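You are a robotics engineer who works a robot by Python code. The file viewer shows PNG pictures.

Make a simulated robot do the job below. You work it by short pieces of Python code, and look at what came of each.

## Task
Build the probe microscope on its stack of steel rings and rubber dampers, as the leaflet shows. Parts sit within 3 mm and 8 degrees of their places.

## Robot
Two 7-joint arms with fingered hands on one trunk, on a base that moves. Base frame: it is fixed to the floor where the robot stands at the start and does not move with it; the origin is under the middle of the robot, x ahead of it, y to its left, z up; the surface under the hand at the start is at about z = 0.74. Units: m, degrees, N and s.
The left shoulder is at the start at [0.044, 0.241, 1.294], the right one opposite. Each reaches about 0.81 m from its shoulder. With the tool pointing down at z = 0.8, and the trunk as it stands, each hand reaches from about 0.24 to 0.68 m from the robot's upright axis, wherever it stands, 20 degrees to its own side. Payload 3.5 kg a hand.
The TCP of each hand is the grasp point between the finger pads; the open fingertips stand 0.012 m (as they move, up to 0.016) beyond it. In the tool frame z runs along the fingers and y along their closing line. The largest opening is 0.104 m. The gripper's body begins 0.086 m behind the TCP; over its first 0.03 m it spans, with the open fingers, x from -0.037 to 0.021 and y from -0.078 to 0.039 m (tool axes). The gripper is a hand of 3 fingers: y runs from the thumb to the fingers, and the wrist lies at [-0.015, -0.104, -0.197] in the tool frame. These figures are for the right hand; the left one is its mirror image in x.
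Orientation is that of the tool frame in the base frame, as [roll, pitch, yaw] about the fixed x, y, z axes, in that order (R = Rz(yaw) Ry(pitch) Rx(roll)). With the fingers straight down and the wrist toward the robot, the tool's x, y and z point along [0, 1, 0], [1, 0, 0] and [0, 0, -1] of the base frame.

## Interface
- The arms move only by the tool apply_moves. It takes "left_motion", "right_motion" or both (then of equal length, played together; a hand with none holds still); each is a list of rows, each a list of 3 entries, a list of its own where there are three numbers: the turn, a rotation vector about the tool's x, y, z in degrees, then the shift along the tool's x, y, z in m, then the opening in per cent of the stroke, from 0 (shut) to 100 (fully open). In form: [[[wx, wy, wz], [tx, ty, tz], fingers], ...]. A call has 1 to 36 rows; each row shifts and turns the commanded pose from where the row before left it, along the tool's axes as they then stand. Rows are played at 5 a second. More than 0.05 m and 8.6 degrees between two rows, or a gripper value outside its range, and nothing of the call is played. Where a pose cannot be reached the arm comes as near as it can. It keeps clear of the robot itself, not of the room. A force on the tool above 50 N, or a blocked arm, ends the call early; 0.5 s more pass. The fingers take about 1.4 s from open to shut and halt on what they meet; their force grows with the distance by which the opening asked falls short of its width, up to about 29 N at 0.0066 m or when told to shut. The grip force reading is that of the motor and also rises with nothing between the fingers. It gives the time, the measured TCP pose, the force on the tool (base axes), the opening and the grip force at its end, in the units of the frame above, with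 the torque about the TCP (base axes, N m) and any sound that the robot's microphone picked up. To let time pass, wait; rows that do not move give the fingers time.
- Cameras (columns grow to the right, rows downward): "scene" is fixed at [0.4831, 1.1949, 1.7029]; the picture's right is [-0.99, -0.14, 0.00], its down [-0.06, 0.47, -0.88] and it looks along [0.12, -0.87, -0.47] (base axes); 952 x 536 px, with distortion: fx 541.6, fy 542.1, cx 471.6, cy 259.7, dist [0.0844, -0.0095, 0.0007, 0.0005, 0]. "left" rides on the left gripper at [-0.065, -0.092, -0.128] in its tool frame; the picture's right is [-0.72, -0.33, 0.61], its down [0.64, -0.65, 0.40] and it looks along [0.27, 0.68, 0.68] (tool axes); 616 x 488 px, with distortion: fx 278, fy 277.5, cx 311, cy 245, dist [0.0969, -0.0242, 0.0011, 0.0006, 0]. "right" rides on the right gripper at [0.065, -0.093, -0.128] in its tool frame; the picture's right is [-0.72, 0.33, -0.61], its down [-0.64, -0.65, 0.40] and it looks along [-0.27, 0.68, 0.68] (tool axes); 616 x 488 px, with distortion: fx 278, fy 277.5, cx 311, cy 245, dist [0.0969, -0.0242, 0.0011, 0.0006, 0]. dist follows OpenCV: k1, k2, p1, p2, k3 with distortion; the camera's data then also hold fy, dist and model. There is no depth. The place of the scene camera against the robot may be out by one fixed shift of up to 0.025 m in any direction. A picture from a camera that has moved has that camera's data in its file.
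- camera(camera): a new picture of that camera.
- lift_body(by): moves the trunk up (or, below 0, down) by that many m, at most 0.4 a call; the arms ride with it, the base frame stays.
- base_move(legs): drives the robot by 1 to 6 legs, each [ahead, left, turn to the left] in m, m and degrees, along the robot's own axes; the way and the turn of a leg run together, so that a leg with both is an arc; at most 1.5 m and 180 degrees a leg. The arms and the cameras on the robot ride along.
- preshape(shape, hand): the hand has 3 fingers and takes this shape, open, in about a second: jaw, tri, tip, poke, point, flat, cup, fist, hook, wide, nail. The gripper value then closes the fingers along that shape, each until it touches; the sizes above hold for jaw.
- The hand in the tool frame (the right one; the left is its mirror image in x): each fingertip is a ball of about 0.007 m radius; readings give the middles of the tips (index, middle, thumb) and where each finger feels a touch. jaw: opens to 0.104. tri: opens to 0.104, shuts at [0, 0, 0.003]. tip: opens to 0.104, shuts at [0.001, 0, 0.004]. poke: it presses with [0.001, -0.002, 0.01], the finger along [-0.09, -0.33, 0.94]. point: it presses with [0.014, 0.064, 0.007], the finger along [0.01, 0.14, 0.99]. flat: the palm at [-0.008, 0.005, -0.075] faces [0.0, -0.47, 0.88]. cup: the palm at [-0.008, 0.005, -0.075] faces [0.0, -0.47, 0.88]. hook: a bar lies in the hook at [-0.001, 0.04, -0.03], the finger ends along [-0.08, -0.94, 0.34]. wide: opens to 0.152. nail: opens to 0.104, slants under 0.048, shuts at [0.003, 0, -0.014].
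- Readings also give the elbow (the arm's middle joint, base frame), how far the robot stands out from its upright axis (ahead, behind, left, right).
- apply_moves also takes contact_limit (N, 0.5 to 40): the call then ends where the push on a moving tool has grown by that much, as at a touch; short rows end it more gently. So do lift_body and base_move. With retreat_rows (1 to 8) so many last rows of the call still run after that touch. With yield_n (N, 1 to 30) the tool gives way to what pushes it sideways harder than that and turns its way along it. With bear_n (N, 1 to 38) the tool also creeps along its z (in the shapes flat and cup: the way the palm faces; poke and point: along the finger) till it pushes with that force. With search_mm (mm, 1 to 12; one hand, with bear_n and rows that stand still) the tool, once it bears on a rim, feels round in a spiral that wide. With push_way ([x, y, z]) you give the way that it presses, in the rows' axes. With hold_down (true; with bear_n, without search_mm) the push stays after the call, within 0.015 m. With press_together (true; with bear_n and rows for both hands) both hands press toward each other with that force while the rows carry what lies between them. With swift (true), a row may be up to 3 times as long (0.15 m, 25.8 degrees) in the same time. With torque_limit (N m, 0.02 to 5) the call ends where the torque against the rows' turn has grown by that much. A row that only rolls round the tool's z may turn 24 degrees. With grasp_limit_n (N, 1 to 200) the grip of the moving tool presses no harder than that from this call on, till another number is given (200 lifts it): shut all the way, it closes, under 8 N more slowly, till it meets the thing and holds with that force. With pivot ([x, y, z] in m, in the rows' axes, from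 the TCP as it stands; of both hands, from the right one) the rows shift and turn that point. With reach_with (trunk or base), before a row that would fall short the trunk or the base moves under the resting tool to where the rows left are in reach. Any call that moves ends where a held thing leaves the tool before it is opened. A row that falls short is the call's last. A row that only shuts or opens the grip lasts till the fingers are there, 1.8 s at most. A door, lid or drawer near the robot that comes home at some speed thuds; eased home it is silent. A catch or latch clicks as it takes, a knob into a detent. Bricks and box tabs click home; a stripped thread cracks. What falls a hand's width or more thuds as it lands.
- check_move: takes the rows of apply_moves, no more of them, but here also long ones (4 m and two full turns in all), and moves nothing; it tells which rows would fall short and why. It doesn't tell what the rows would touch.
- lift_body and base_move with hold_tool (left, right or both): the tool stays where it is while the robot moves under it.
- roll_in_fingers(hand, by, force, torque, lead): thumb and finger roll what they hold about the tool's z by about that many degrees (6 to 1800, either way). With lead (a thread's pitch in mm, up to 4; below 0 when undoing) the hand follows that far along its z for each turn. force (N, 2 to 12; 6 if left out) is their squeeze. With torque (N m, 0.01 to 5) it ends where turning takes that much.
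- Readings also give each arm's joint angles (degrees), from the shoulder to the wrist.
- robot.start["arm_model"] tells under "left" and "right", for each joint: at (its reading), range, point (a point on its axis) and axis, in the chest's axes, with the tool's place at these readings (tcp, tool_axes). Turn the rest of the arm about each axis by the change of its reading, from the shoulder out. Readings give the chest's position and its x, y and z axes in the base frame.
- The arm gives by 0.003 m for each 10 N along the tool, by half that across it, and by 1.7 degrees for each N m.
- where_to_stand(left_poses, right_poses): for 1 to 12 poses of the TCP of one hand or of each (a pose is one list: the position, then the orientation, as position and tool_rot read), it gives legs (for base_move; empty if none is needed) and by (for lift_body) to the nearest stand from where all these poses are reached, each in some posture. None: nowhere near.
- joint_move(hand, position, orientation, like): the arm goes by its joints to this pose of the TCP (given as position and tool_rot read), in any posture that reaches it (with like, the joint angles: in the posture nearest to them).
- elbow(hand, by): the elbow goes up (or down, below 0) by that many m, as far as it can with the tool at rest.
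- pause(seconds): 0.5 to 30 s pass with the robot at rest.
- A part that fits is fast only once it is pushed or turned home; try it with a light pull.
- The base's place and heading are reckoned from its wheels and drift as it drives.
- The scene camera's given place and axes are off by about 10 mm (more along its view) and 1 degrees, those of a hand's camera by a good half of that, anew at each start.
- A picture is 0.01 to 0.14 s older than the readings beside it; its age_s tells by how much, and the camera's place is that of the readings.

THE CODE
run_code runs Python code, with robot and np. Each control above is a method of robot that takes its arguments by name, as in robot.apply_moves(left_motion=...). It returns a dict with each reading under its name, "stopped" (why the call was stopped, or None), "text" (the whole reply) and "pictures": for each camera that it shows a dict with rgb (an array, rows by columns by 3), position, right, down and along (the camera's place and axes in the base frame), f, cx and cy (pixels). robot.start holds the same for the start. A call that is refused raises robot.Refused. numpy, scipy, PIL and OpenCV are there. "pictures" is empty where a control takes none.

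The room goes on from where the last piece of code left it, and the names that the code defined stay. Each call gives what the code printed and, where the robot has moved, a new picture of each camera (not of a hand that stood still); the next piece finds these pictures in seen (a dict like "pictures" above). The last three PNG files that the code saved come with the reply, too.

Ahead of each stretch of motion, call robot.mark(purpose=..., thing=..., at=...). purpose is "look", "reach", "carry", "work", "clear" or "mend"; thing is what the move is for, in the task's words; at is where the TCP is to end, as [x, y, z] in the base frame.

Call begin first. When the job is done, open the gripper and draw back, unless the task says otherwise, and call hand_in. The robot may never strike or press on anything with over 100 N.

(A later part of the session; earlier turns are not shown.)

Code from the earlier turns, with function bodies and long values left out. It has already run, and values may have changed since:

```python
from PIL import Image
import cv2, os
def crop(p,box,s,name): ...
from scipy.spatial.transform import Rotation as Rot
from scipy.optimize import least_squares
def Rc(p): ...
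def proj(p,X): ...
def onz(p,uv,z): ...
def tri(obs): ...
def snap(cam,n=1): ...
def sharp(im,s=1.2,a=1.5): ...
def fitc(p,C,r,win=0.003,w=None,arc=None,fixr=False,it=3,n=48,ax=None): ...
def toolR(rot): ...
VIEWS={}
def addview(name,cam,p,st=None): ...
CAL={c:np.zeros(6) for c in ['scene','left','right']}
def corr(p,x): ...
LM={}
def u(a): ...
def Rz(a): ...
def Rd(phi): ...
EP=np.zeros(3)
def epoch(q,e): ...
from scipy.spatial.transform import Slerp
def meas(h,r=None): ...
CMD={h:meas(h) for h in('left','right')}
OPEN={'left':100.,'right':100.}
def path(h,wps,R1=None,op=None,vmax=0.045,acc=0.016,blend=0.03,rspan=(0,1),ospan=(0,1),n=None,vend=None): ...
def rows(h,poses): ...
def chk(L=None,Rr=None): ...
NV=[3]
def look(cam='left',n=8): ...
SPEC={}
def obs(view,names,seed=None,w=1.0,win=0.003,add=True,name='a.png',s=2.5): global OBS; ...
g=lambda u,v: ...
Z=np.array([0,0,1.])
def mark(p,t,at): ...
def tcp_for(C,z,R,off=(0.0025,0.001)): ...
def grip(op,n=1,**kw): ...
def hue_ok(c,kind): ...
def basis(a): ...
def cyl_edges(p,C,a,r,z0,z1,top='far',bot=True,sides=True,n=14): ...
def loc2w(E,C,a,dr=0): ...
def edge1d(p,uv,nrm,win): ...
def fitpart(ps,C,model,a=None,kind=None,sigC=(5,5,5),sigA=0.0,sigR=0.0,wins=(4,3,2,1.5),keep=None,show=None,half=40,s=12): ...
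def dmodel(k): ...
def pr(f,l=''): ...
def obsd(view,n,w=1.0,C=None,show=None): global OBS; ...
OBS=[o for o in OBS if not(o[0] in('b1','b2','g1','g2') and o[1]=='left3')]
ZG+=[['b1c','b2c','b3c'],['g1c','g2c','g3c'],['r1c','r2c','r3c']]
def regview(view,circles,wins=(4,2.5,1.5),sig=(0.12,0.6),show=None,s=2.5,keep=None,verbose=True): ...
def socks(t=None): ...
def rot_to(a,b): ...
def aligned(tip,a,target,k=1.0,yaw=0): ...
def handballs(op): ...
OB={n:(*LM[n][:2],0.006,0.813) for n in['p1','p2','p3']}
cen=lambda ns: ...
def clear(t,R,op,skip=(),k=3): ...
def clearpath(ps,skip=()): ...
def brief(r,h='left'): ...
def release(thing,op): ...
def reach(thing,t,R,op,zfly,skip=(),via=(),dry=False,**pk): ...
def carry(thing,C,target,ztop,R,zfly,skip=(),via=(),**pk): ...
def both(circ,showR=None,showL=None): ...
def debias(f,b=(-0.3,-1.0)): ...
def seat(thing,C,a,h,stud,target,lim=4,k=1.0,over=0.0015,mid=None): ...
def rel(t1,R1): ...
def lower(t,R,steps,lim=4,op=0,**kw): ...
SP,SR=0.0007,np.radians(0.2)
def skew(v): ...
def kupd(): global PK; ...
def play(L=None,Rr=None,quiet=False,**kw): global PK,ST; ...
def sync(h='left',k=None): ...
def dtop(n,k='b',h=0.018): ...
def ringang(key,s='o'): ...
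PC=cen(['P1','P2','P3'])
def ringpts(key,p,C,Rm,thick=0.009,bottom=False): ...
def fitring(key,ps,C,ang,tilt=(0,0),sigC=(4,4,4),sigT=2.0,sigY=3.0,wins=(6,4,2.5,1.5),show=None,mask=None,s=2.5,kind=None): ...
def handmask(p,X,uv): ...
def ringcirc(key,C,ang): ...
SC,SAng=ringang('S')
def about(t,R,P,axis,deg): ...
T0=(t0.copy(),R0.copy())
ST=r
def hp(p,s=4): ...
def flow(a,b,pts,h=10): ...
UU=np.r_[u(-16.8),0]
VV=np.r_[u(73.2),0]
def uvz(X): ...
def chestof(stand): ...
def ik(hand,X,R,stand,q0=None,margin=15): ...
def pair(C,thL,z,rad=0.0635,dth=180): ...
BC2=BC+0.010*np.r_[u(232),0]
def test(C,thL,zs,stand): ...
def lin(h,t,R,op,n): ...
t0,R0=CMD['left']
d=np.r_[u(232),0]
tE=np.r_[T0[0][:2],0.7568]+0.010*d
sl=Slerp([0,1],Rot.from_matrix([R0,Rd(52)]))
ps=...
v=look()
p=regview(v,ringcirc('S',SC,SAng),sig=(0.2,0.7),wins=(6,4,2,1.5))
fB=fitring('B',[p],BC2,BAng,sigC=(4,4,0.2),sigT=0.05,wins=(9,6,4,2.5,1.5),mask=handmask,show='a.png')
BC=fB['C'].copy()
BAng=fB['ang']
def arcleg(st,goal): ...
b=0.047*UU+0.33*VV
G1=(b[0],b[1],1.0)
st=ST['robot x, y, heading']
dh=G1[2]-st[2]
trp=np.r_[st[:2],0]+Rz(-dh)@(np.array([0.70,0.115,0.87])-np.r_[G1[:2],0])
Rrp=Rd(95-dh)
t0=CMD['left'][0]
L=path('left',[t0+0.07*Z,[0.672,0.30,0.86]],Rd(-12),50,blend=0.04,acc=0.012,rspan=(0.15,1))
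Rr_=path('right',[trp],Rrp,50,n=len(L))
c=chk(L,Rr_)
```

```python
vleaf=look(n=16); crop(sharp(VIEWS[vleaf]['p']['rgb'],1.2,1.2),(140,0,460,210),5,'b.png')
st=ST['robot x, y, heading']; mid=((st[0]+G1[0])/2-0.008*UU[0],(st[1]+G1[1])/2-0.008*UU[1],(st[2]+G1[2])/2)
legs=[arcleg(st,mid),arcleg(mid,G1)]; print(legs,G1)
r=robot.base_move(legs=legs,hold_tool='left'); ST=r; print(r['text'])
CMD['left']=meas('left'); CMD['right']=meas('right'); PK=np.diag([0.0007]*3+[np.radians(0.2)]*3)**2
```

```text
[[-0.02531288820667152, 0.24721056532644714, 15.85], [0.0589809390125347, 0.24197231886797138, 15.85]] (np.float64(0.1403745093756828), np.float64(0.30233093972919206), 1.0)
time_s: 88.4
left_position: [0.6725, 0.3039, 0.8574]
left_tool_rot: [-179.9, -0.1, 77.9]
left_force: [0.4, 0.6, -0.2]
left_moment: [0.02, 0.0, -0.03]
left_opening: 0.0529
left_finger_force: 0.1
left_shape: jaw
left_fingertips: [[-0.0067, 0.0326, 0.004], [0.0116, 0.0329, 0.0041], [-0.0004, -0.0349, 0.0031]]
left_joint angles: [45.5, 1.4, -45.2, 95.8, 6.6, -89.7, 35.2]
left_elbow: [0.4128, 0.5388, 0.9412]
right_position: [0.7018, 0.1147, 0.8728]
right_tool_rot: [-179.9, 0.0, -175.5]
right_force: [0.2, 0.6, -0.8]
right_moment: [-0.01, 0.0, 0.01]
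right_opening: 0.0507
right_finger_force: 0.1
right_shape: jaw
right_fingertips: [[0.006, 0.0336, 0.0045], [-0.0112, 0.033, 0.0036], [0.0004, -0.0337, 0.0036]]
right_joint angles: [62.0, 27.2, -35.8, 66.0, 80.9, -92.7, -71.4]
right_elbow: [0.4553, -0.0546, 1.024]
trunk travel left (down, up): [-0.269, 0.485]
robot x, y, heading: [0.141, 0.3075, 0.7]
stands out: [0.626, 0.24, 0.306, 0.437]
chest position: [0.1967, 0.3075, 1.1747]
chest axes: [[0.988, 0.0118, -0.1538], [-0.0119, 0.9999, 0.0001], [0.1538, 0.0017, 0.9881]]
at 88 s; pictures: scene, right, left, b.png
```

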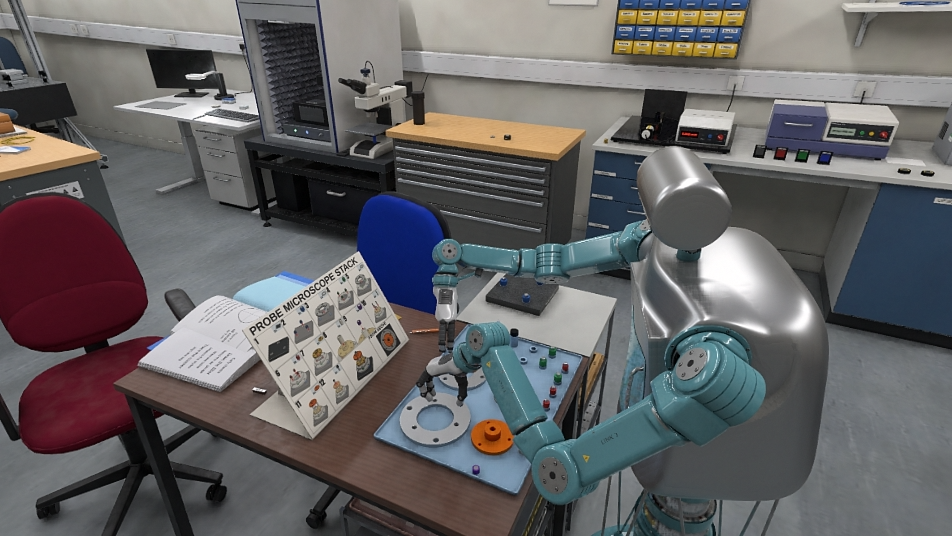

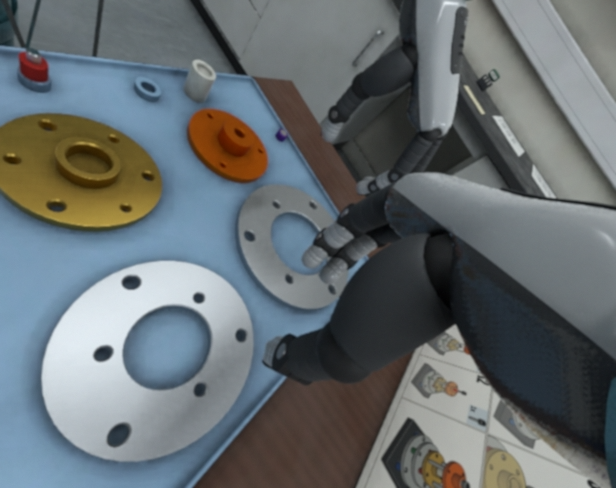

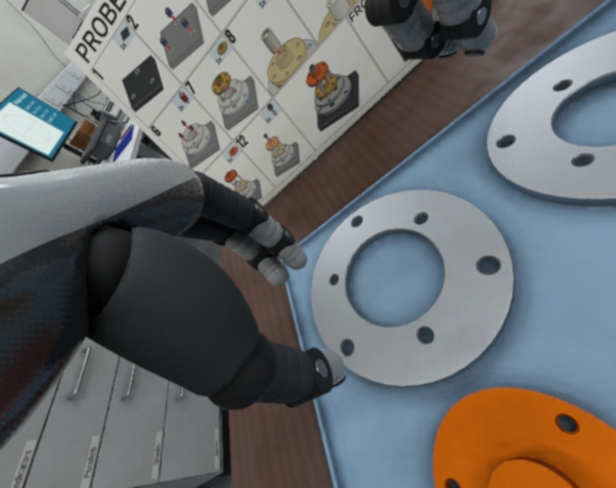

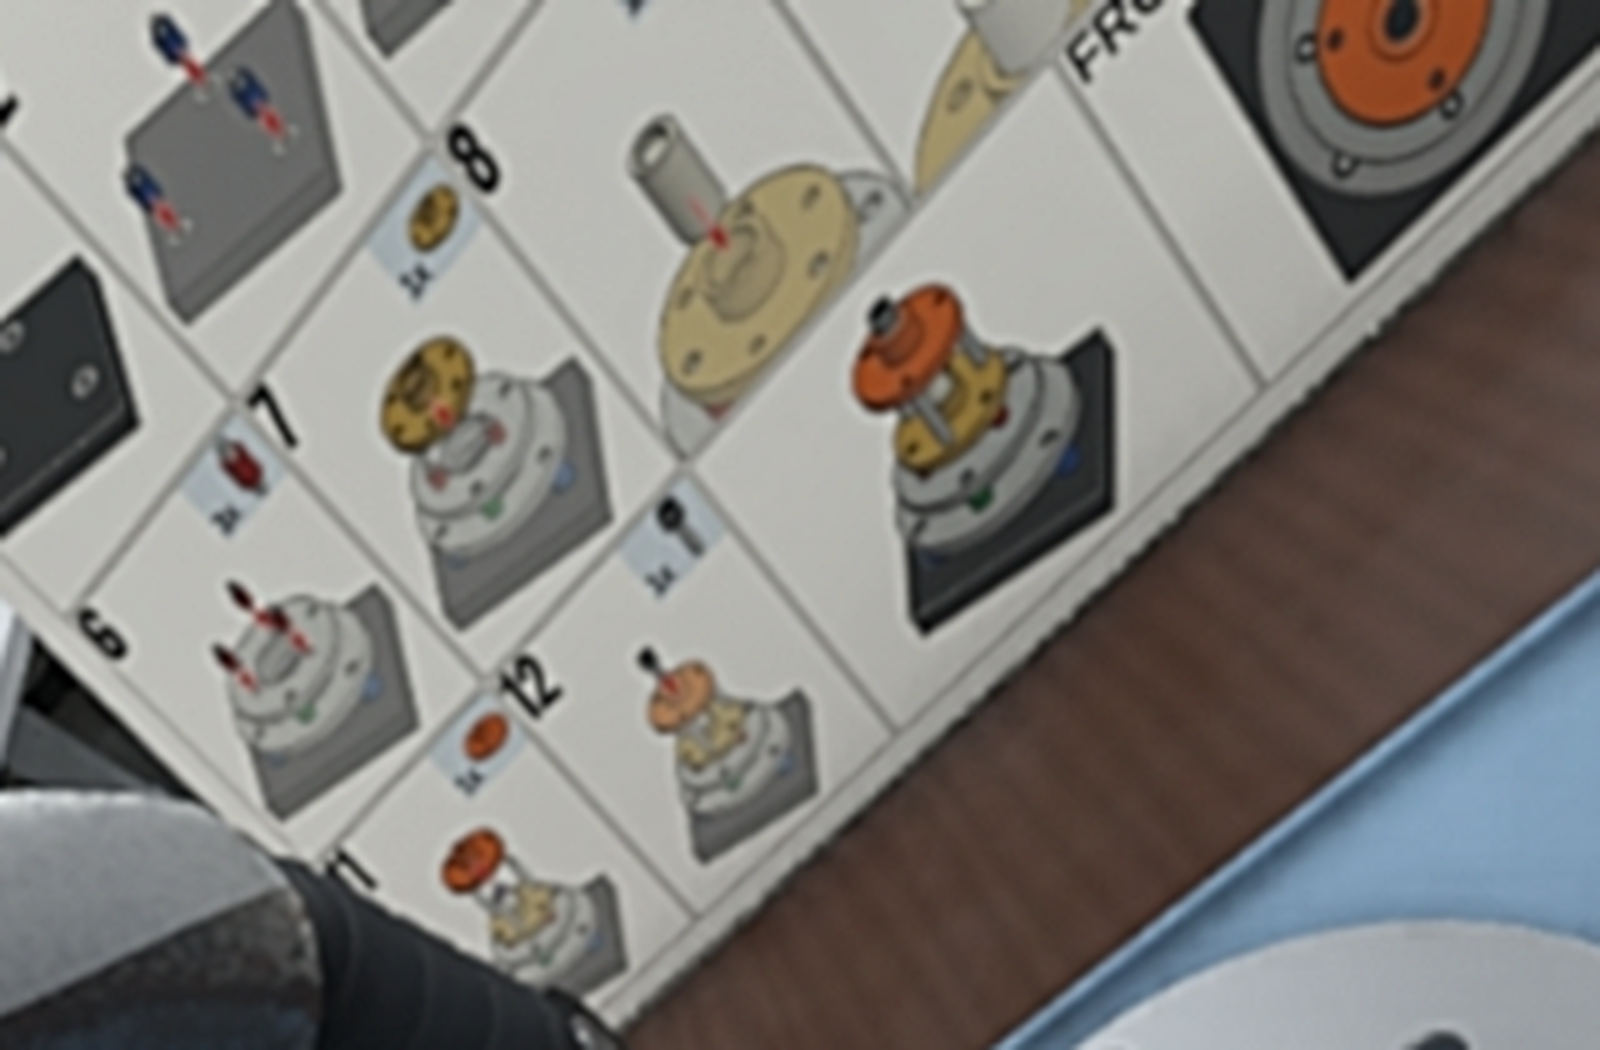

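```python
EPS={'e0':EP.copy(),'e1':np.zeros(3),'e2':np.zeros(3)}; CUR=['e2']
for k,V in VIEWS.items(): V['ep']='e0' if V.get('ep0') else 'e1'
def meas(h,r=None):
    r=r or ST; e=EPS[CUR[0]]; Q=Rz(np.degrees(e[2])); return Q@np.array(r[h+'_position'],float)+[e[0],e[1],0],Q@toolR(r[h+'_tool_rot'])
def odo(X):
    e=EPS[CUR[0]]; return Rz(-np.degrees(e[2]))@(np.array(X,float)-[e[0],e[1],0])
def mark(p,t,at): robot.mark(purpose=p,thing=t,at=[float(x) for x in odo(at)])
def basepose():
    x,y,h=ST['robot x, y, heading']; e=EPS[CUR[0]]; q=Rz(np.degrees(e[2]))@[x,y,0]+[e[0],e[1],0]; return (q[0],q[1],h+np.degrees(e[2]))
def look(cam='left',n=8):
    p=snap(cam,n); name=f'{cam}{NV[0]}'; NV[0]+=1; V=addview(name,cam,p,ST); V['ep']=CUR[0] if cam!='scene' else 'e1'; return name
def cv0(name):
    V=VIEWS[name]; V['p'].setdefault('_f',V['p']['rgb'].astype(np.float32)); return epoch(corr(V['p'],CAL[V['cam']]),EPS[V['ep']])
def cv(name):
    V=VIEWS[name]; return corr(cv0(name),V['d']) if 'd' in V else cv0(name)
import inspect
def BA(verbose=True,pose_sig=(np.radians(0.2),0.0007),show=None,last=4):
    cnt={}
    for o in OBS: cnt[o[0]]=cnt.get(o[0],0)+1
    names=sorted(n for n in cnt if cnt[n]>=2); obs_=[o for o in OBS if cnt[o[0]]>=2]
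    for n in names:
        if n not in LM: LM[n]=tri([(cv(o[1]),o[2]) for o in obs_ if o[0]==n])[0]
    vs=[v for v in VIEWS if any(o[1]==v for o in obs_)]; hv=[v for v in vs if VIEWS[v]['cam']!='scene']; cams=['scene','left','right']; es=[e for e in EPS if e!='e1']
    ni={n:i for i,n in enumerate(names)}
    G={v:([ni[o[0]] for o in obs_ if o[1]==v],np.array([o[2] for o in obs_ if o[1]==v]),np.array([o[3] for o in obs_ if o[1]==v])) for v in vs}
    sig={'scene':np.r_[[0.015]*3,[0.02]*3],'left':np.r_[[0.008]*3,0.004,0.004,0.008],'right':np.r_[[0.008]*3,0.004,0.004,0.008]}
    ps=np.r_[[pose_sig[0]]*3,[pose_sig[1]]*3]; n1=18+3*len(es); n0=n1+6*len(hv)
    def un(x): return {c:x[6*i:6*i+6] for i,c in enumerate(cams)},{e:x[18+3*i:21+3*i] for i,e in enumerate(es)},{v:x[n1+6*i:n1+6+6*i] for i,v in enumerate(hv)},x[n0:].reshape(-1,3)
    def rv(v,C,E,D,L):
        q=corr(VIEWS[v]['p'],C[VIEWS[v]['cam']])
        if VIEWS[v]['ep'] in E: q=epoch(q,E[VIEWS[v]['ep']])
        if v in D: q=corr(q,D[v])
        i,uv,w=G[v]; e=(proj(q,L[i])-uv)*w[:,None]/0.2; return (e/np.sqrt(np.sqrt(1+(e**2).sum(1)/4))[:,None]).ravel()
    def rp(C,E,D,L):
        r=[C[c]/sig[c] for c in cams]+[E[e]/0.02 for e in es]+[D[v]/ps for v in hv]
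        for g_ in ZG:
            z=np.array([L[ni[n]][2] for n in g_ if n in ni])
            if len(z)>1: r.append((z-z.mean())/0.0001)
        r.append([(L[ni['Si1']][2]-0.7539)/0.0005])
        return np.concatenate(r)
    def f(x):
        a=un(x); return np.concatenate([rv(v,*a) for v in vs]+[rp(*a)])
    def jac(x):
        r0=f(x); J=np.zeros((len(r0),len(x))); h=1e-6; k=0
        for v in vs:
            m=2*len(G[v][0]); ci=cams.index(VIEWS[v]['cam']); cols=list(range(6*ci,6*ci+6))
            if VIEWS[v]['ep'] in es: j=18+3*es.index(VIEWS[v]['ep']); cols+=[j,j+1,j+2]
            if v in hv: j=n1+6*hv.index(v); cols+=list(range(j,j+6))
            for c in cols:
                y=x.copy(); y[c]+=h; J[k:k+m,c]=(rv(v,*un(y))-r0[k:k+m])/h
            for a in range(3):
                y=x.copy(); y[n0+a::3]+=h; J[np.arange(k,k+m),n0+3*np.repeat(G[v][0],2)+a]=(rv(v,*un(y))-r0[k:k+m])/h
            k+=m
        for c in range(len(x)):
            y=x.copy(); y[c]+=h; J[k:,c]=(rp(*un(y))-r0[k:])/h
        return J
    x0=np.concatenate([CAL[c] for c in cams]+[EPS[e] for e in es]+[VIEWS[v].get('d',np.zeros(6)) for v in hv]+[LM[n] for n in names])
    o=least_squares(f,x0,jac=jac,x_scale=1e-3,max_nfev=20); C,E,D,L=un(o.x); CAL.update({c:C[c].copy() for c in C}); EPS.update({e:E[e].copy() for e in E})
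    for v in D: VIEWS[v]['d']=D[v].copy()
    for n in names: LM[n]=L[ni[n]].copy()
    sd=np.sqrt(np.diag(np.linalg.inv(o.jac.T@o.jac)))
    if verbose:
        for i,c in enumerate(cams): print(c,np.degrees(CAL[c][:3]).round(2),(CAL[c][3:]*1e3).round(1),'sd',np.degrees(sd[6*i:6*i+3]).round(2),(sd[6*i+3:6*i+6]*1e3).round(1))
        print({e:EPS[e].round(4) for e in es},'cost',round(o.cost,1),len(obs_))
        for v in vs[-last:]:
            i,uv,w=G[v]; e=np.linalg.norm(proj(cv(v),L[i])-uv,axis=1); print(v,len(i),'med',np.median(e).round(2),'bad',[(names[a],float(round(b,1))) for a,b in zip(i,e) if b>0.9], '' if v not in D else f'{np.degrees(D[v][:3]).round(2)}{(D[v][3:]*1e3).round(1)}')
        for n in (show or []):
            if n in ni: print(n,LM[n],(sd[n0+3*ni[n]:n0+3*ni[n]+3]*1e3).round(1))
def regview(view,circles,wins=(4,2.5,1.5),sig=(0.2,0.7),show=None,s=2.5,keep=None,verbose=True,lines=()):
    V=VIEWS[view]; base=cv0(view); x=np.zeros(6); sg=np.r_[[np.radians(sig[0])]*3,[sig[1]*1e-3]*3]
    for win in wins:
        p=corr(base,x); XX=[];MM=[];NN=[];WW=[]; items=[]
        for c in circles:
            C,r,sign,w=c[:4]; n=int(np.clip(2*np.pi*r*p['f']/np.linalg.norm(C-p['position'])/3,12,90)); a=np.linspace(0,2*np.pi,n,endpoint=False)
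            if len(c)>4:
                az=np.arctan2(*(p['position']-C)[1::-1]); a=az+np.radians(np.linspace(c[4][0],c[4][1],max(6,int(n*(c[4][1]-c[4][0])/360))))
            items.append((*loc2w([(r,t,0,0) for t in a],np.array(C),Z),sign,w))
        for A,B,w in lines:
            X=A+(B-A)*np.linspace(0.06,0.94,30)[:,None]; T=np.tile((B-A)/np.linalg.norm(B-A),(30,1)); items.append((X,T,np.cross(T,Z),0,w))
        for X,T,U,sign,w in items:
            d=X-p['position']; fr=(d@p['along'])/np.linalg.norm(d,axis=1)>0.5
            X,T,U=X[fr],T[fr],U[fr]
            if not len(X): continue
            uv=proj(p,X); t=proj(p,X+T*1e-4)-uv; t/=np.linalg.norm(t,axis=1)[:,None]; nr=np.c_[-t[:,1],t[:,0]]; nr*=np.sign(((proj(p,X+U*1e-4)-uv)*nr).sum(1))[:,None]
            off,ok,ci,co=edge1d(p,uv,nr,win); d=ci.mean(1)-co.mean(1)
            ok&=(sign*d>12) if sign else (np.abs(ci-co).max(1)>10)
            if sign>0: ok&=(ci.max(1)-ci.min(1)<0.25*ci.max(1))
            if keep: ok&=keep(p,X,uv)
            XX.append(X[ok]);MM.append((uv+nr*off[:,None])[ok]);NN.append(nr[ok]);WW.append(np.full(ok.sum(),w))
        X,M,N,Wt=map(np.concatenate,(XX,MM,NN,WW))
        def f(x):
            r=((proj(corr(base,x),X)-M)*N).sum(1)/0.3; return np.r_[Wt*r/np.sqrt(np.sqrt(1+(r/(win*0.8))**2)*np.sqrt(1+(r/(win*2))**2)),x/sg]
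        o=least_squares(f,x,x_scale=sg); x=o.x
    V['d']=x; p=corr(base,x); res=((proj(p,X)-M)*N).sum(1)
    if verbose: print('reg',view,np.degrees(x[:3]).round(2),(x[3:]*1e3).round(1),'n',[len(k) for k in XX],'mad',np.median(np.abs(res)).round(2))
    if show:
        im=cv2.resize(p['rgb'],None,fx=s,fy=s,interpolation=cv2.INTER_CUBIC)
        for u_,e in zip(M,res): cv2.circle(im,tuple(int(round(k)) for k in (u_+.5)*s-.5),2,(0,255,0) if abs(e)<0.6 else (255,0,0),-1)
        Image.fromarray(im).save(show)
    return p
vl=look('left',10); vr=look('right',10)
LM['O2']=onz(cv('scene'),[o for o in OBS if o[0]=='O2'][0][2],0.7544)[0]; ZG.append(['O1','O2','O3'])
obs(vleaf,['So1','So3','Si1','Si2','O1'],seed={'So1':(512,134),'Si1':(569,77),'Si2':(591,151),'O1':(574,413)},name=None,w=0.6); OBS=[o for o in OBS if (o[0],o[1])!=('So3',vleaf)]
obs(vl,['So1','Si1','Si2','O1'],seed={'So1':(506,141),'Si1':(562,84),'Si2':(583,160),'O1':(567,423)},name='a.png',w=0.6)
obs(vr,['So1','So2','So3','Si1','Si2','Si3','Yo1','Yo2','Yo3','Yi1','Yi2','Yi3'],seed={'So1':(241,335),'So2':(119,434),'So3':(131,282),'Si1':(199,389),'Si2':(198,297),'Si3':(103,353),'Yo1':(149,176),'Yo2':(57,205),'Yo3':(48,124),'Yi1':(126,208),'Yi2':(114,138),'Yi3':(12,158)},name='b.png',w=0.6)
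```

```text
So1 left32 [0.7143 0.1122 0.7539] d [ 1.5 -2.8] dia 12.0 mad 0.12 47
So3 no fit
Si1 left32 [0.7118 0.0609 0.7539] d [ 1.3 -3. ] dia 9.94 mad 0.1 48
Si2 left32 [0.6631 0.1133 0.7538] d [ 1.  -2.9] dia 10.34 mad 0.03 44
O1 left32 [0.5802 0.2511 0.7544] d [ 0.8 -1.7] dia 8.52 mad 0.02 48
So1 left33 [0.7172 0.1239 0.7539] d [4.4 8.9] dia 12.12 mad 0.04 44
Si1 left33 [0.7149 0.0726 0.7539] d [4.4 8.7] dia 10.07 mad 0.09 45
Si2 left33 [0.6657 0.1248 0.7538] d [3.7 8.7] dia 10.31 mad 0.05 44
O1 left33 [0.5818 0.2625 0.7544] d [2.5 9.7] dia 8.6 mad 0.02 48
So1 right34 [0.7151 0.1244 0.7539] d [2.3 9.4] dia 10.96 mad 0.13 48
So2 right34 [0.6864 0.0297 0.7538] d [2.4 9.3] dia 12.08 mad 0.05 48
So3 right34 [0.6186 0.1024 0.7538] d [2.  9.5] dia 11.86 mad 0.06 48
Si1 right34 [0.7126 0.0732 0.7539] d [2.1 9.3] dia 9.11 mad 0.11 48
Si2 right34 [0.6641 0.1257 0.7538] d [2.  9.6] dia 9.41 mad 0.07 48
Si3 right34 [0.6434 0.0575 0.7539] d [2.2 9.2] dia 10.04 mad 0.05 48
Yo1 right34 [0.5559 0.1832 0.754 ] d [2.6 9.3] dia 7.91 mad 0.17 41
Yo2 right34 [0.5457 0.1125 0.754 ] d [2.3 9.2] dia 8.89 mad 0.23 44
Yo3 right34 [0.4892 0.156  0.7539] d [2.2 8.6] dia 8.07 mad 0.14 40
Yi1 right34 [0.5693 0.1455 0.7539] d [1.8 9.6] dia 7.73 mad 0.05 37
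Yi2 right34 [0.5152 0.1878 0.754 ] d [2.2 9.1] dia 5.88 mad 0.17 46
Yi3 right34 [0.5058 0.1193 0.754 ] d [2.5 9.4] dia 6.38 mad 0.16 40
at 88 s; pictures: a.png, b.png
```

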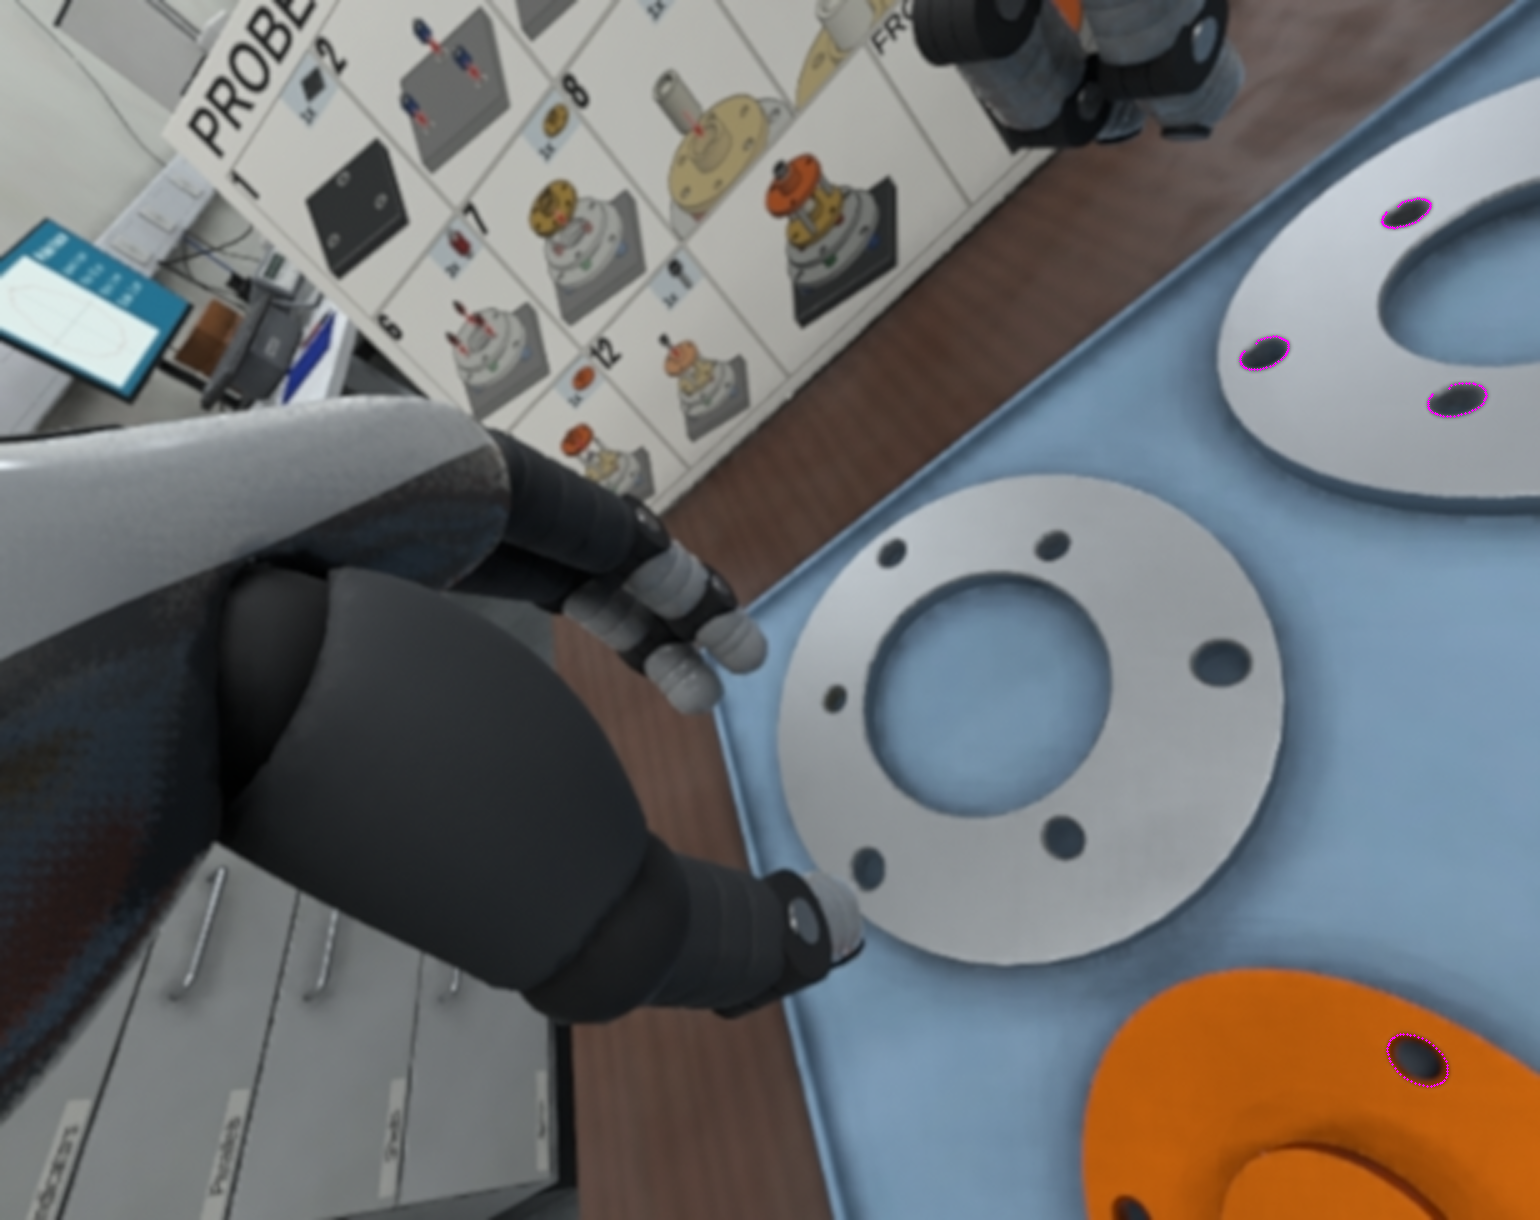

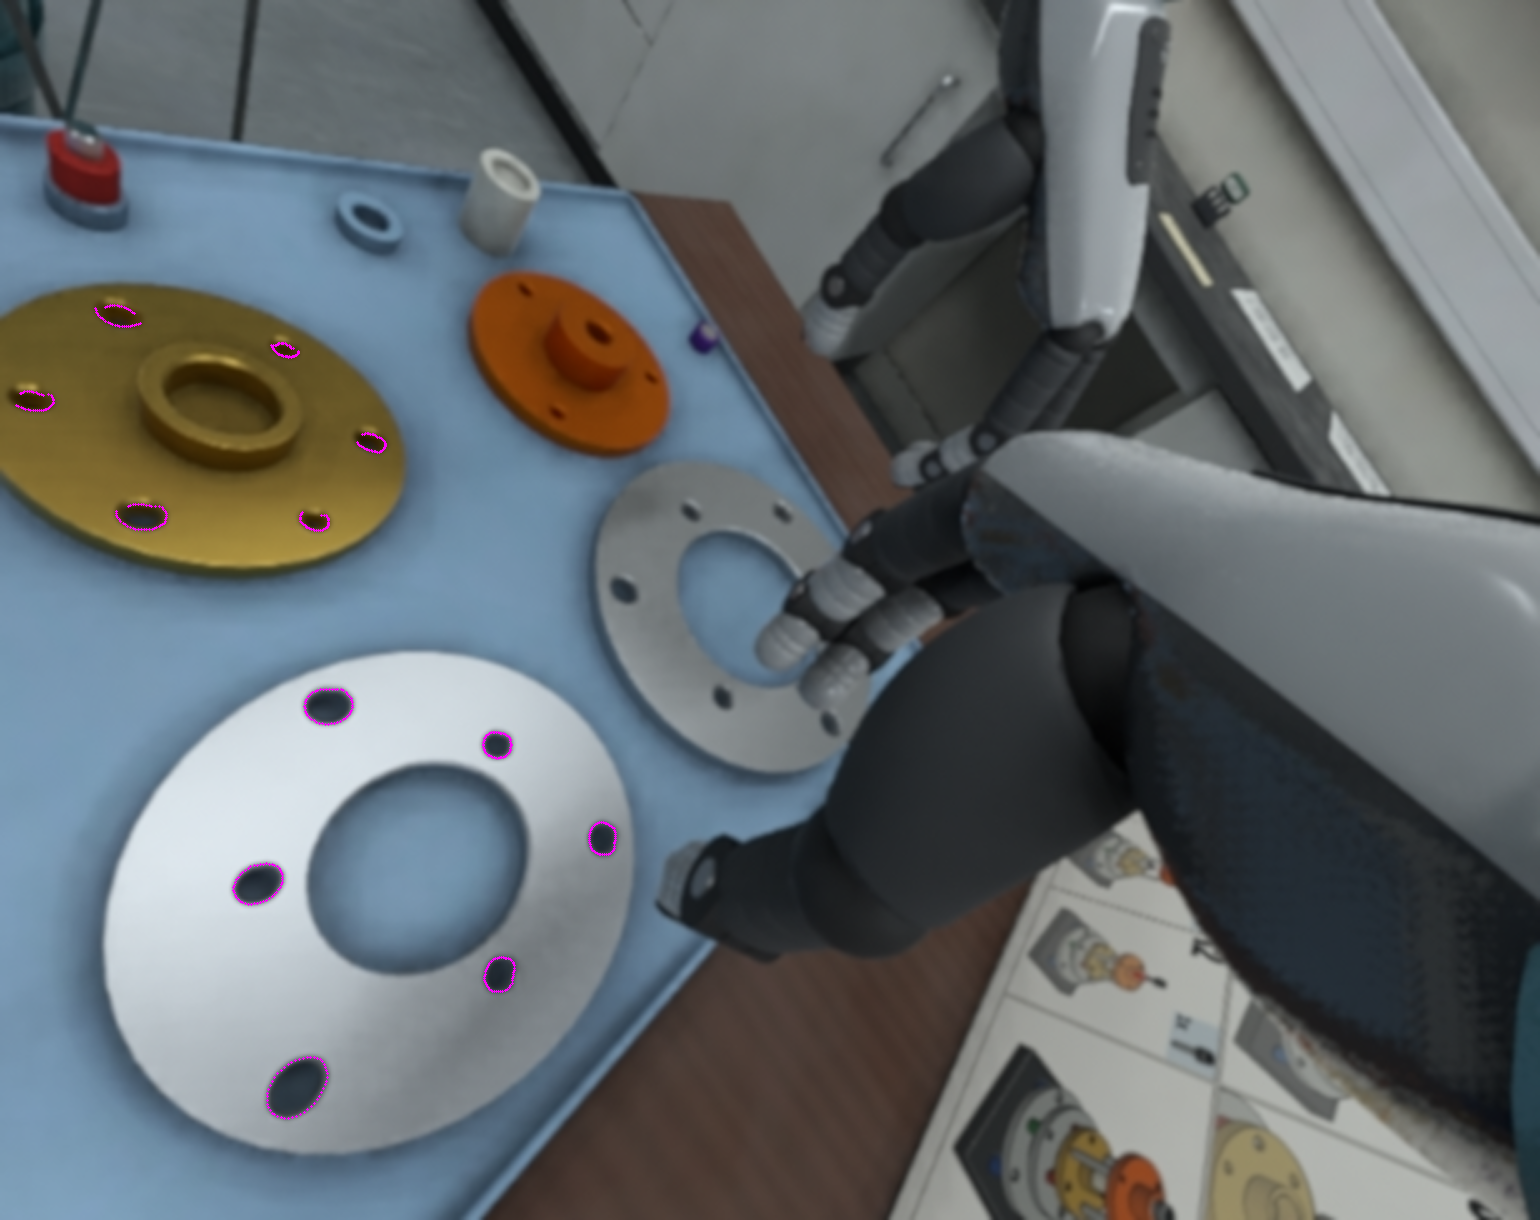

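```python
OBS=[(o[0],o[1],o[2],0.3) if (o[1]==vr and o[0][0]=='Y') else o for o in OBS]
EPS['e2']=np.array([-0.0025,-0.0093,0.])
for k in range(3):
    LM[f'Co{k}']=BC+np.r_[0.072*u(BAng+120*k),0]; LM[f'Ci{k}']=BC+np.r_[0.057*u(BAng+60+120*k),0]; SPEC[f'Co{k}']=(0.0065,(1,1,1)); SPEC[f'Ci{k}']=(0.0057,(1,1,1))
ZG.append([f'C{a}{k}' for a in'oi' for k in range(3)]+['Cc'])
obs(vleaf,['Co0','Co1','Co2','Ci0','Ci1','Ci2'],seed={'Co0':(362,215),'Co1':(352,340),'Co2':(495,257),'Ci0':(339,273),'Ci1':(431,328),'Ci2':(427,212)},name=None,w=0.7,win=0.002)
obs(vl,['Co0','Co1','Co2','Ci0','Ci1','Ci2'],seed={'Co0':g(892,553),'Co1':g(868,868),'Co2':g(1221,662),'Ci0':g(835,698),'Ci1':g(1063,837),'Ci2':g(1052,546)},name=None,w=0.7,win=0.002)
obs(vr,['Co1','Co2','Ci1','Ci2','O1','O2','O3','Oc'],seed={'Co1':g(783,511),'Co2':g(624,589),'Ci1':g(691,510),'Ci2':g(723,697),'O1':g(557,412),'O2':g(652,378),'O3':g(525,289),'Oc':g(599,333)},name=None,w=0.4,win=0.002)
for key,ro,vs,C in(('Cc',0.085,[vleaf,vl,vr,'left31'],BC),('Sc',0.069,[vr],LM['Sc']),('Yc',0.052,[vr],LM['Yc'])):
    for vv in vs:
        f=fitc(cv(vv),C,ro,0.003,w=(-1,0,0.6) if key!='Yc' else (-1,-1,1),n=90); OBS.append((key,vv,f['uv'],0.8)); print(key,vv,f['C'],f['r'])
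OBS+=[('w','scene',np.array([460+771/12-.5,400+468/12-.5]),0.7),('w',vr,np.array(g(510,173)),0.6),('v','scene',np.array([460+190/12-.5,400+817/12-.5]),0.7),('v',vr,np.array(g(709,330)),0.5)]
BA(show=['Cc','Sc','Yc','Oc','w','v','P1'],last=5)
```

```text
Co0 left32 [0.7797 0.232  0.7539] d [ 1.5 -2.2] dia 13.64 mad 0.09 40
Co1 left32 [0.6922 0.3223 0.7539] d [ 0.1 -2.1] dia 13.0 mad 0.15 48
Co2 left32 [0.6576 0.2022 0.7539] d [ 0.6 -2.5] dia 14.23 mad 0.04 43
Ci0 left32 [0.7512 0.2917 0.7539] d [ 0.9 -2.1] dia 11.06 mad 0.18 46
Ci1 left32 [0.6548 0.2683 0.7539] d [ 0.4 -2.2] dia 11.98 mad 0.06 42
Ci2 left32 [0.7235 0.1965 0.7539] d [ 1.  -2.6] dia 11.77 mad 0.11 43
Co0 left33 [0.7793 0.2351 0.7539] d [1.1 0.9] dia 13.42 mad 0.09 48
Co1 left33 [0.6918 0.3254 0.7539] d [-0.3  1. ] dia 13.86 mad 0.06 41
Co2 left33 [0.6572 0.2046 0.7539] d [ 0.2 -0.2] dia 14.24 mad 0.04 48
Ci0 left33 [0.7506 0.2948 0.7539] d [0.3 1.1] dia 11.21 mad 0.13 48
Ci1 left33 [0.6541 0.2708 0.7539] d [-0.3  0.3] dia 12.19 mad 0.04 48
Ci2 left33 [0.7235 0.1993 0.7539] d [0.9 0.2] dia 11.82 mad 0.08 46
Co1 right34 [0.6909 0.3253 0.7539] d [-1.3  0.9] dia 12.82 mad 0.14 29
Co2 right34 [0.6561 0.2041 0.7539] d [-0.9 -0.7] dia 12.21 mad 0.28 48
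Ci1 right34 [0.6532 0.2707 0.7539] d [-1.2  0.3] dia 10.4 mad 0.11 30
Ci2 right34 [0.7216 0.1986 0.7539] d [-0.9 -0.4] dia 9.75 mad 0.18 46
O1 right34 [0.579  0.2519 0.7544] d [-0.3 -0.9] dia 5.86 mad 0.2 48
O2 right34 [0.5896 0.3207 0.7544] d [-0.4 -1.2] dia 6.32 mad 0.2 47
O3 right34 [0.5248 0.2958 0.7543] d [-0.2 -0.7] dia 5.95 mad 0.17 47
Oc right34 [0.5645 0.2892 0.7745] d [-0.4 -1. ] dia 11.18 mad 0.3 44
Cc left32 [0.7099 0.2522 0.7539] 0.08544156276983632
Cc left33 [0.7095 0.255  0.7539] 0.08573274549092001
Cc right34 [0.7079 0.2545 0.7539] 0.08508567252646224
Cc left31 [0.7092 0.2552 0.7539] 0.08578312498617519
Sc right34 [0.6709 0.0763 0.7538] 0.06920130799689977
Yc right34 [0.5278 0.141  0.7539] 0.05157841004869944
scene [0.07 0.85 0.37] [ 12.9   4.5 -18. ] sd [0.09 0.1  0.1 ] [2.8 2.6 2.7]
left [-0.06 -0.    0.53] [ 6.1  0.2 13.7] sd [0.08 0.09 0.09] [0.5 0.5 0.5]
right [-0.04  0.26  0.42] [ 3.2  0.3 -1.5] sd [0.13 0.14 0.12] [0.9 0.8 0.8]
{'e0': array([-0.0001, -0.0001,  0.0001]), 'e2': array([-0.0024, -0.0087, -0.0024])} cost 91.3 249
left24 9 med 0.14 bad [] [-0.01 -0.14  0.11][ 0.1 -0.1 -1.5]
left31 1 med 0.05 bad [] [-0.11  0.13 -0.01][-0.4 -0.4 -0. ]
left32 11 med 0.08 bad [] [ 0.21  0.03 -0.09][-0.2  0.7  0. ]
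left33 11 med 0.08 bad [] [ 0.05 -0.1  -0.13][0.7 0.3 0.4]
right34 25 med 0.24 bad [] [-0.06  0.01 -0.02][0.2 0.  0.1]
Cc [0.7088 0.2537 0.7541] [0.6 0.6 0.7]
Sc [0.6713 0.0758 0.7539] [0.6 0.5 0.5]
Yc [0.5281 0.1412 0.7537] [0.5 0.5 0.6]
Oc [0.5652 0.2897 0.7743] [0.6 0.6 0.6]
w [0.4903 0.314  0.7814] [0.6 0.8 0.8]
v [0.5886 0.3886 0.7577] [0.8 0.9 0.9]
P1 [ 0.525  -0.2864  0.7646] [0.7 0.6 0.7]
at 88 s; pictures: none, as the robot has not moved
```

```python
PKS={}
def reset(h): CMD[h]=meas(h); PKS[h]=np.diag([SP]*3+[SR]*3)**2
def kupd(h):
    t,R=meas(h); p,Q=CMD[h]; y=np.r_[t-p,Rot.from_matrix(R@Q.T).as_rotvec()]; P_=PKS[h]
    K=P_@np.linalg.inv(P_+np.diag([SP]*3+[SR]*3)**2); d=K@y; PKS[h]=(np.eye(6)-K)@P_
    CMD[h]=(p+d[:3],Rot.from_rotvec(d[3:]).as_matrix()@Q)
def brief(r,h='left'):
    p,R=meas(h,r); dp=(p-CMD[h][0])*1e3; dr=np.degrees(Rot.from_matrix(R@CMD[h][1].T).as_rotvec())
    print(f"t={r['time_s']} {h} stop={r['stopped']} pos={p} rot={r[h+'_tool_rot']} err={dp.round(1)} {dr.round(1)} F={r[h+'_force']} M={r[h+'_moment']} open={r[h+'_opening']} grip={r[h+'_finger_force']}")
    print('   tips',r[h+'_fingertips'],'q',r[h+'_joint angles'],'chest',r['chest position'])
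    std=('time_s','trunk','robot x','stands','chest','stopped in','left joints','right joints','left_','right_')
    for l in r['text'].split('\n'):
        if not l.startswith(std) or l.startswith((h+'_touch',h+'_mean')): print('   >',l)
def play(L=None,Rr=None,quiet=False,**kw):
    global ST
    a={}
    if L: a['left_motion']=rows('left',L)
    if Rr: a['right_motion']=rows('right',Rr)
    r=robot.apply_moves(**a,**kw); ST=r
    for h,ps in(('left',L),('right',Rr)):
        if not ps: continue
        p0=CMD[h][0]; CMD[h]=(ps[-1][0],ps[-1][1]); OPEN[h]=ps[-1][2]
        if not quiet or r['stopped']: brief(r,h)
        F=np.eye(6); F[:3,3:]=-skew(ps[-1][0]-p0); P_=F@PKS[h]@F.T+np.diag([0.00015]*3+[np.radians(0.02)]*3)**2
        d=meas(h)[0]-CMD[h][0]
        if r['stopped'] or 'bear_n' in kw or 'yield_n' in kw or np.abs(d).max()>0.0028:
            P_[:3,:3]+=np.outer(d,d)*4+np.eye(3)*0.0005**2
            e=Rot.from_matrix(meas(h)[1]@CMD[h][1].T).as_rotvec()
            if np.linalg.norm(e)>np.radians(0.7): P_[3:,3:]+=np.outer(e,e)*4
        PKS[h]=P_; kupd(h)
    return r
def hb(h,t,R,op):
    B=handballs(op).copy()
    if h=='right': B[:,0]*=-1
    return B[:,:3]@R.T+t,B[:,3]
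def handgap(L,Rr):
    out=[]
    for a,b in zip(L,Rr):
        X,r1=hb('left',*a); Y,r2=hb('right',*b); out.append((np.linalg.norm(X[:,None]-Y[None],axis=2)-r1[:,None]-r2[None]).min())
    return (np.array(out)*1e3).round()
reset('left'); reset('right')
fB=fitring('B',[cv(vl),cv(vleaf)],LM['Cc'],BAng,sigC=(2,2,0.1),sigT=0.03); BC=LM['Cc'].copy(); BAng=fB['ang']
TH=95; (tl,Rl),(tr,Rr)=pair(BC,TH,0.79,rad=0.0645)
L=path('left',[tl+0.045*Z+0.004*np.r_[u(TH),0],tl],Rl,50,blend=0.03,acc=0.01,vend=0.007,rspan=(0,0.72)); Rr_=path('right',[tr+0.045*Z-0.012*np.r_[u(TH),0],tr],Rr,50,n=len(L),blend=0.03,acc=0.01,vend=0.007)
print(len(L),handgap(L,Rr_)); chk(L,Rr_)
```

```text
ring B [0.7086 0.2537 0.7541] ang -16.31 tilt [-0.04  0.  ] dr [-0.05  0.54  0.37  0.17] n [227, 230] mad [0.16, 0.17] sd [0.05 0.02 0.08] [0.03 0.03 0.03]
18 [110. 106. 100.  92.  83.  74.  65.  57.  49.  43.  37.  33.  29.  26.  25.  23.  22.  22.]
every row is in reach
left fingertips at the last pose, as now bent (base frame): [[0.7, 0.296, 0.786], [0.717, 0.298, 0.786], [0.7, 0.365, 0.787]]
right fingertips at the last pose, as now bent (base frame): [[0.705, 0.232, 0.785], [0.722, 0.234, 0.785], [0.717, 0.166, 0.786]]
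at 88 s; pictures: scene
```

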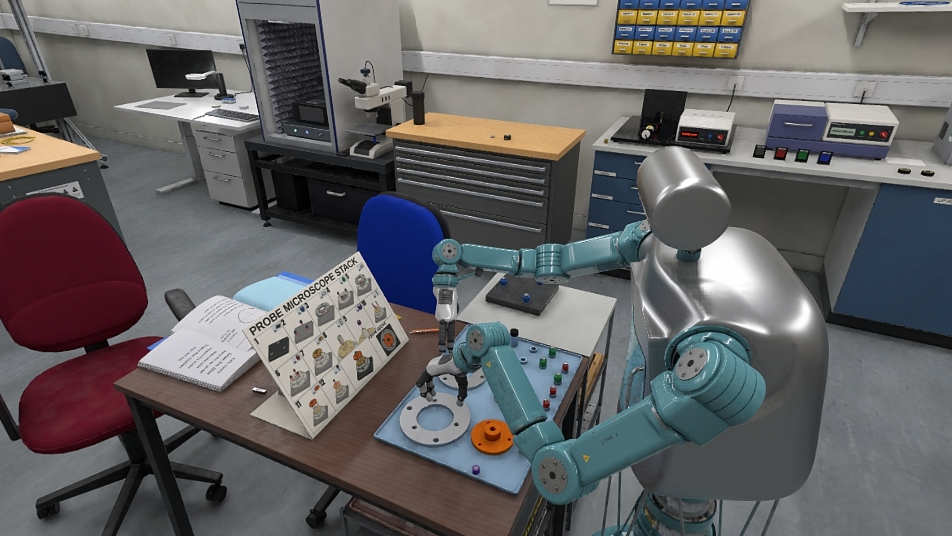

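```python
mark('reach','large steel ring',[tl[0],tl[1],0.755]); r=play(L,Rr_)
vl=look('left'); vr=look('right')
def handmask(p,X,uv):
    ok=np.ones(len(X),bool)
    for h in('left','right'):
        t,R=meas(h); op=ST[h+'_opening']/0.104*100+4; B=handballs(op)[:-3]; B=np.vstack([B,[(0,-0.02,-0.10,0.025),(0.005,0.025,-0.085,0.02)]]); B=B*([1,1,1,1] if h=='left' else [-1,1,1,1]); Cb=B[:,:3]@R.T+t
        d=X-p['position']; Ln=np.linalg.norm(d,axis=1); d=d/Ln[:,None]; e=Cb-p['position']; s=d@e.T
        dist=np.sqrt(np.maximum((e**2).sum(1)[None]-s**2,0)); ok&=~(((dist<B[:,3]+0.0015)&(s<Ln[:,None]+0.004)&(s>0)).any(1))
    return ok
pl2=regview(vl,ringcirc('B',BC,BAng),keep=handmask,show='a.png',wins=(6,4,2,1.5)); pr2=regview(vr,ringcirc('B',BC,BAng),keep=handmask,show='b.png',wins=(6,4,2,1.5))
def truepose(v):
    """tool pose implied by the registered camera"""
    V=VIEWS[v]; a,b=cv0(v),cv(v); Q=Rc(b).T@Rc(a); e=EPS[V['ep']]; W_=Rz(np.degrees(e[2])); t=W_@V['t']+[e[0],e[1],0]
    return b['position']+Q@(t-a['position']),Q@W_@V['R']
for v,tt in((vl,tl),(vr,tr)): print((truepose(v)[0]-tt)*1e3)
```

```text
t=92.3 left stop=None pos=[0.7016 0.3196 0.79  ] rot=[179.9, 0.0, 5.4] err=[0.4 1.8 0. ] [-0.1 -0.   0.3] F=[-0.1, 0.1, 0.1] M=[-0.01, 0.03, 0.01] open=0.0529 grip=0.0
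   tips [[-0.0067, 0.0326, 0.004], [0.0116, 0.0329, 0.0041], [-0.0004, -0.0349, 0.0031]] q [60.1, 6.9, -47.1, 55.6, 69.3, -70.9, -57.9] chest [0.1967, 0.3077, 1.1747]
t=92.3 right stop=None pos=[0.7117 0.1887 0.7885] rot=[-179.9, -0.2, -174.8] err=[-0.7 -0.6 -1.5] [-0.1  0.2  0.1] F=[0.9, 1.5, 0.2] M=[-0.02, 0.0, 0.0] open=0.0507 grip=0.0
   tips [[0.006, 0.0336, 0.0045], [-0.0112, 0.033, 0.0036], [0.0004, -0.0337, 0.0036]] q [61.4, 13.3, -40.6, 49.4, 74.4, -81.3, -77.9] chest [0.1967, 0.3077, 1.1747]
reg left35 [ 0.07  0.01 -0.02] [-1.1 -0.   1.4] n [49, 69, 14, 17, 15, 12, 16, 5] mad 0.34
reg right36 [ 0.13 -0.21  0.03] [-0.1 -0.1  1.3] n [44, 68, 0, 9, 18, 0, 13, 16] mad 0.33
[ 1.8048  0.778  -0.2742]
[ 0.0867  0.3514 -2.0849]
at 92 s; pictures: scene, right, left, a.png, b.png
```

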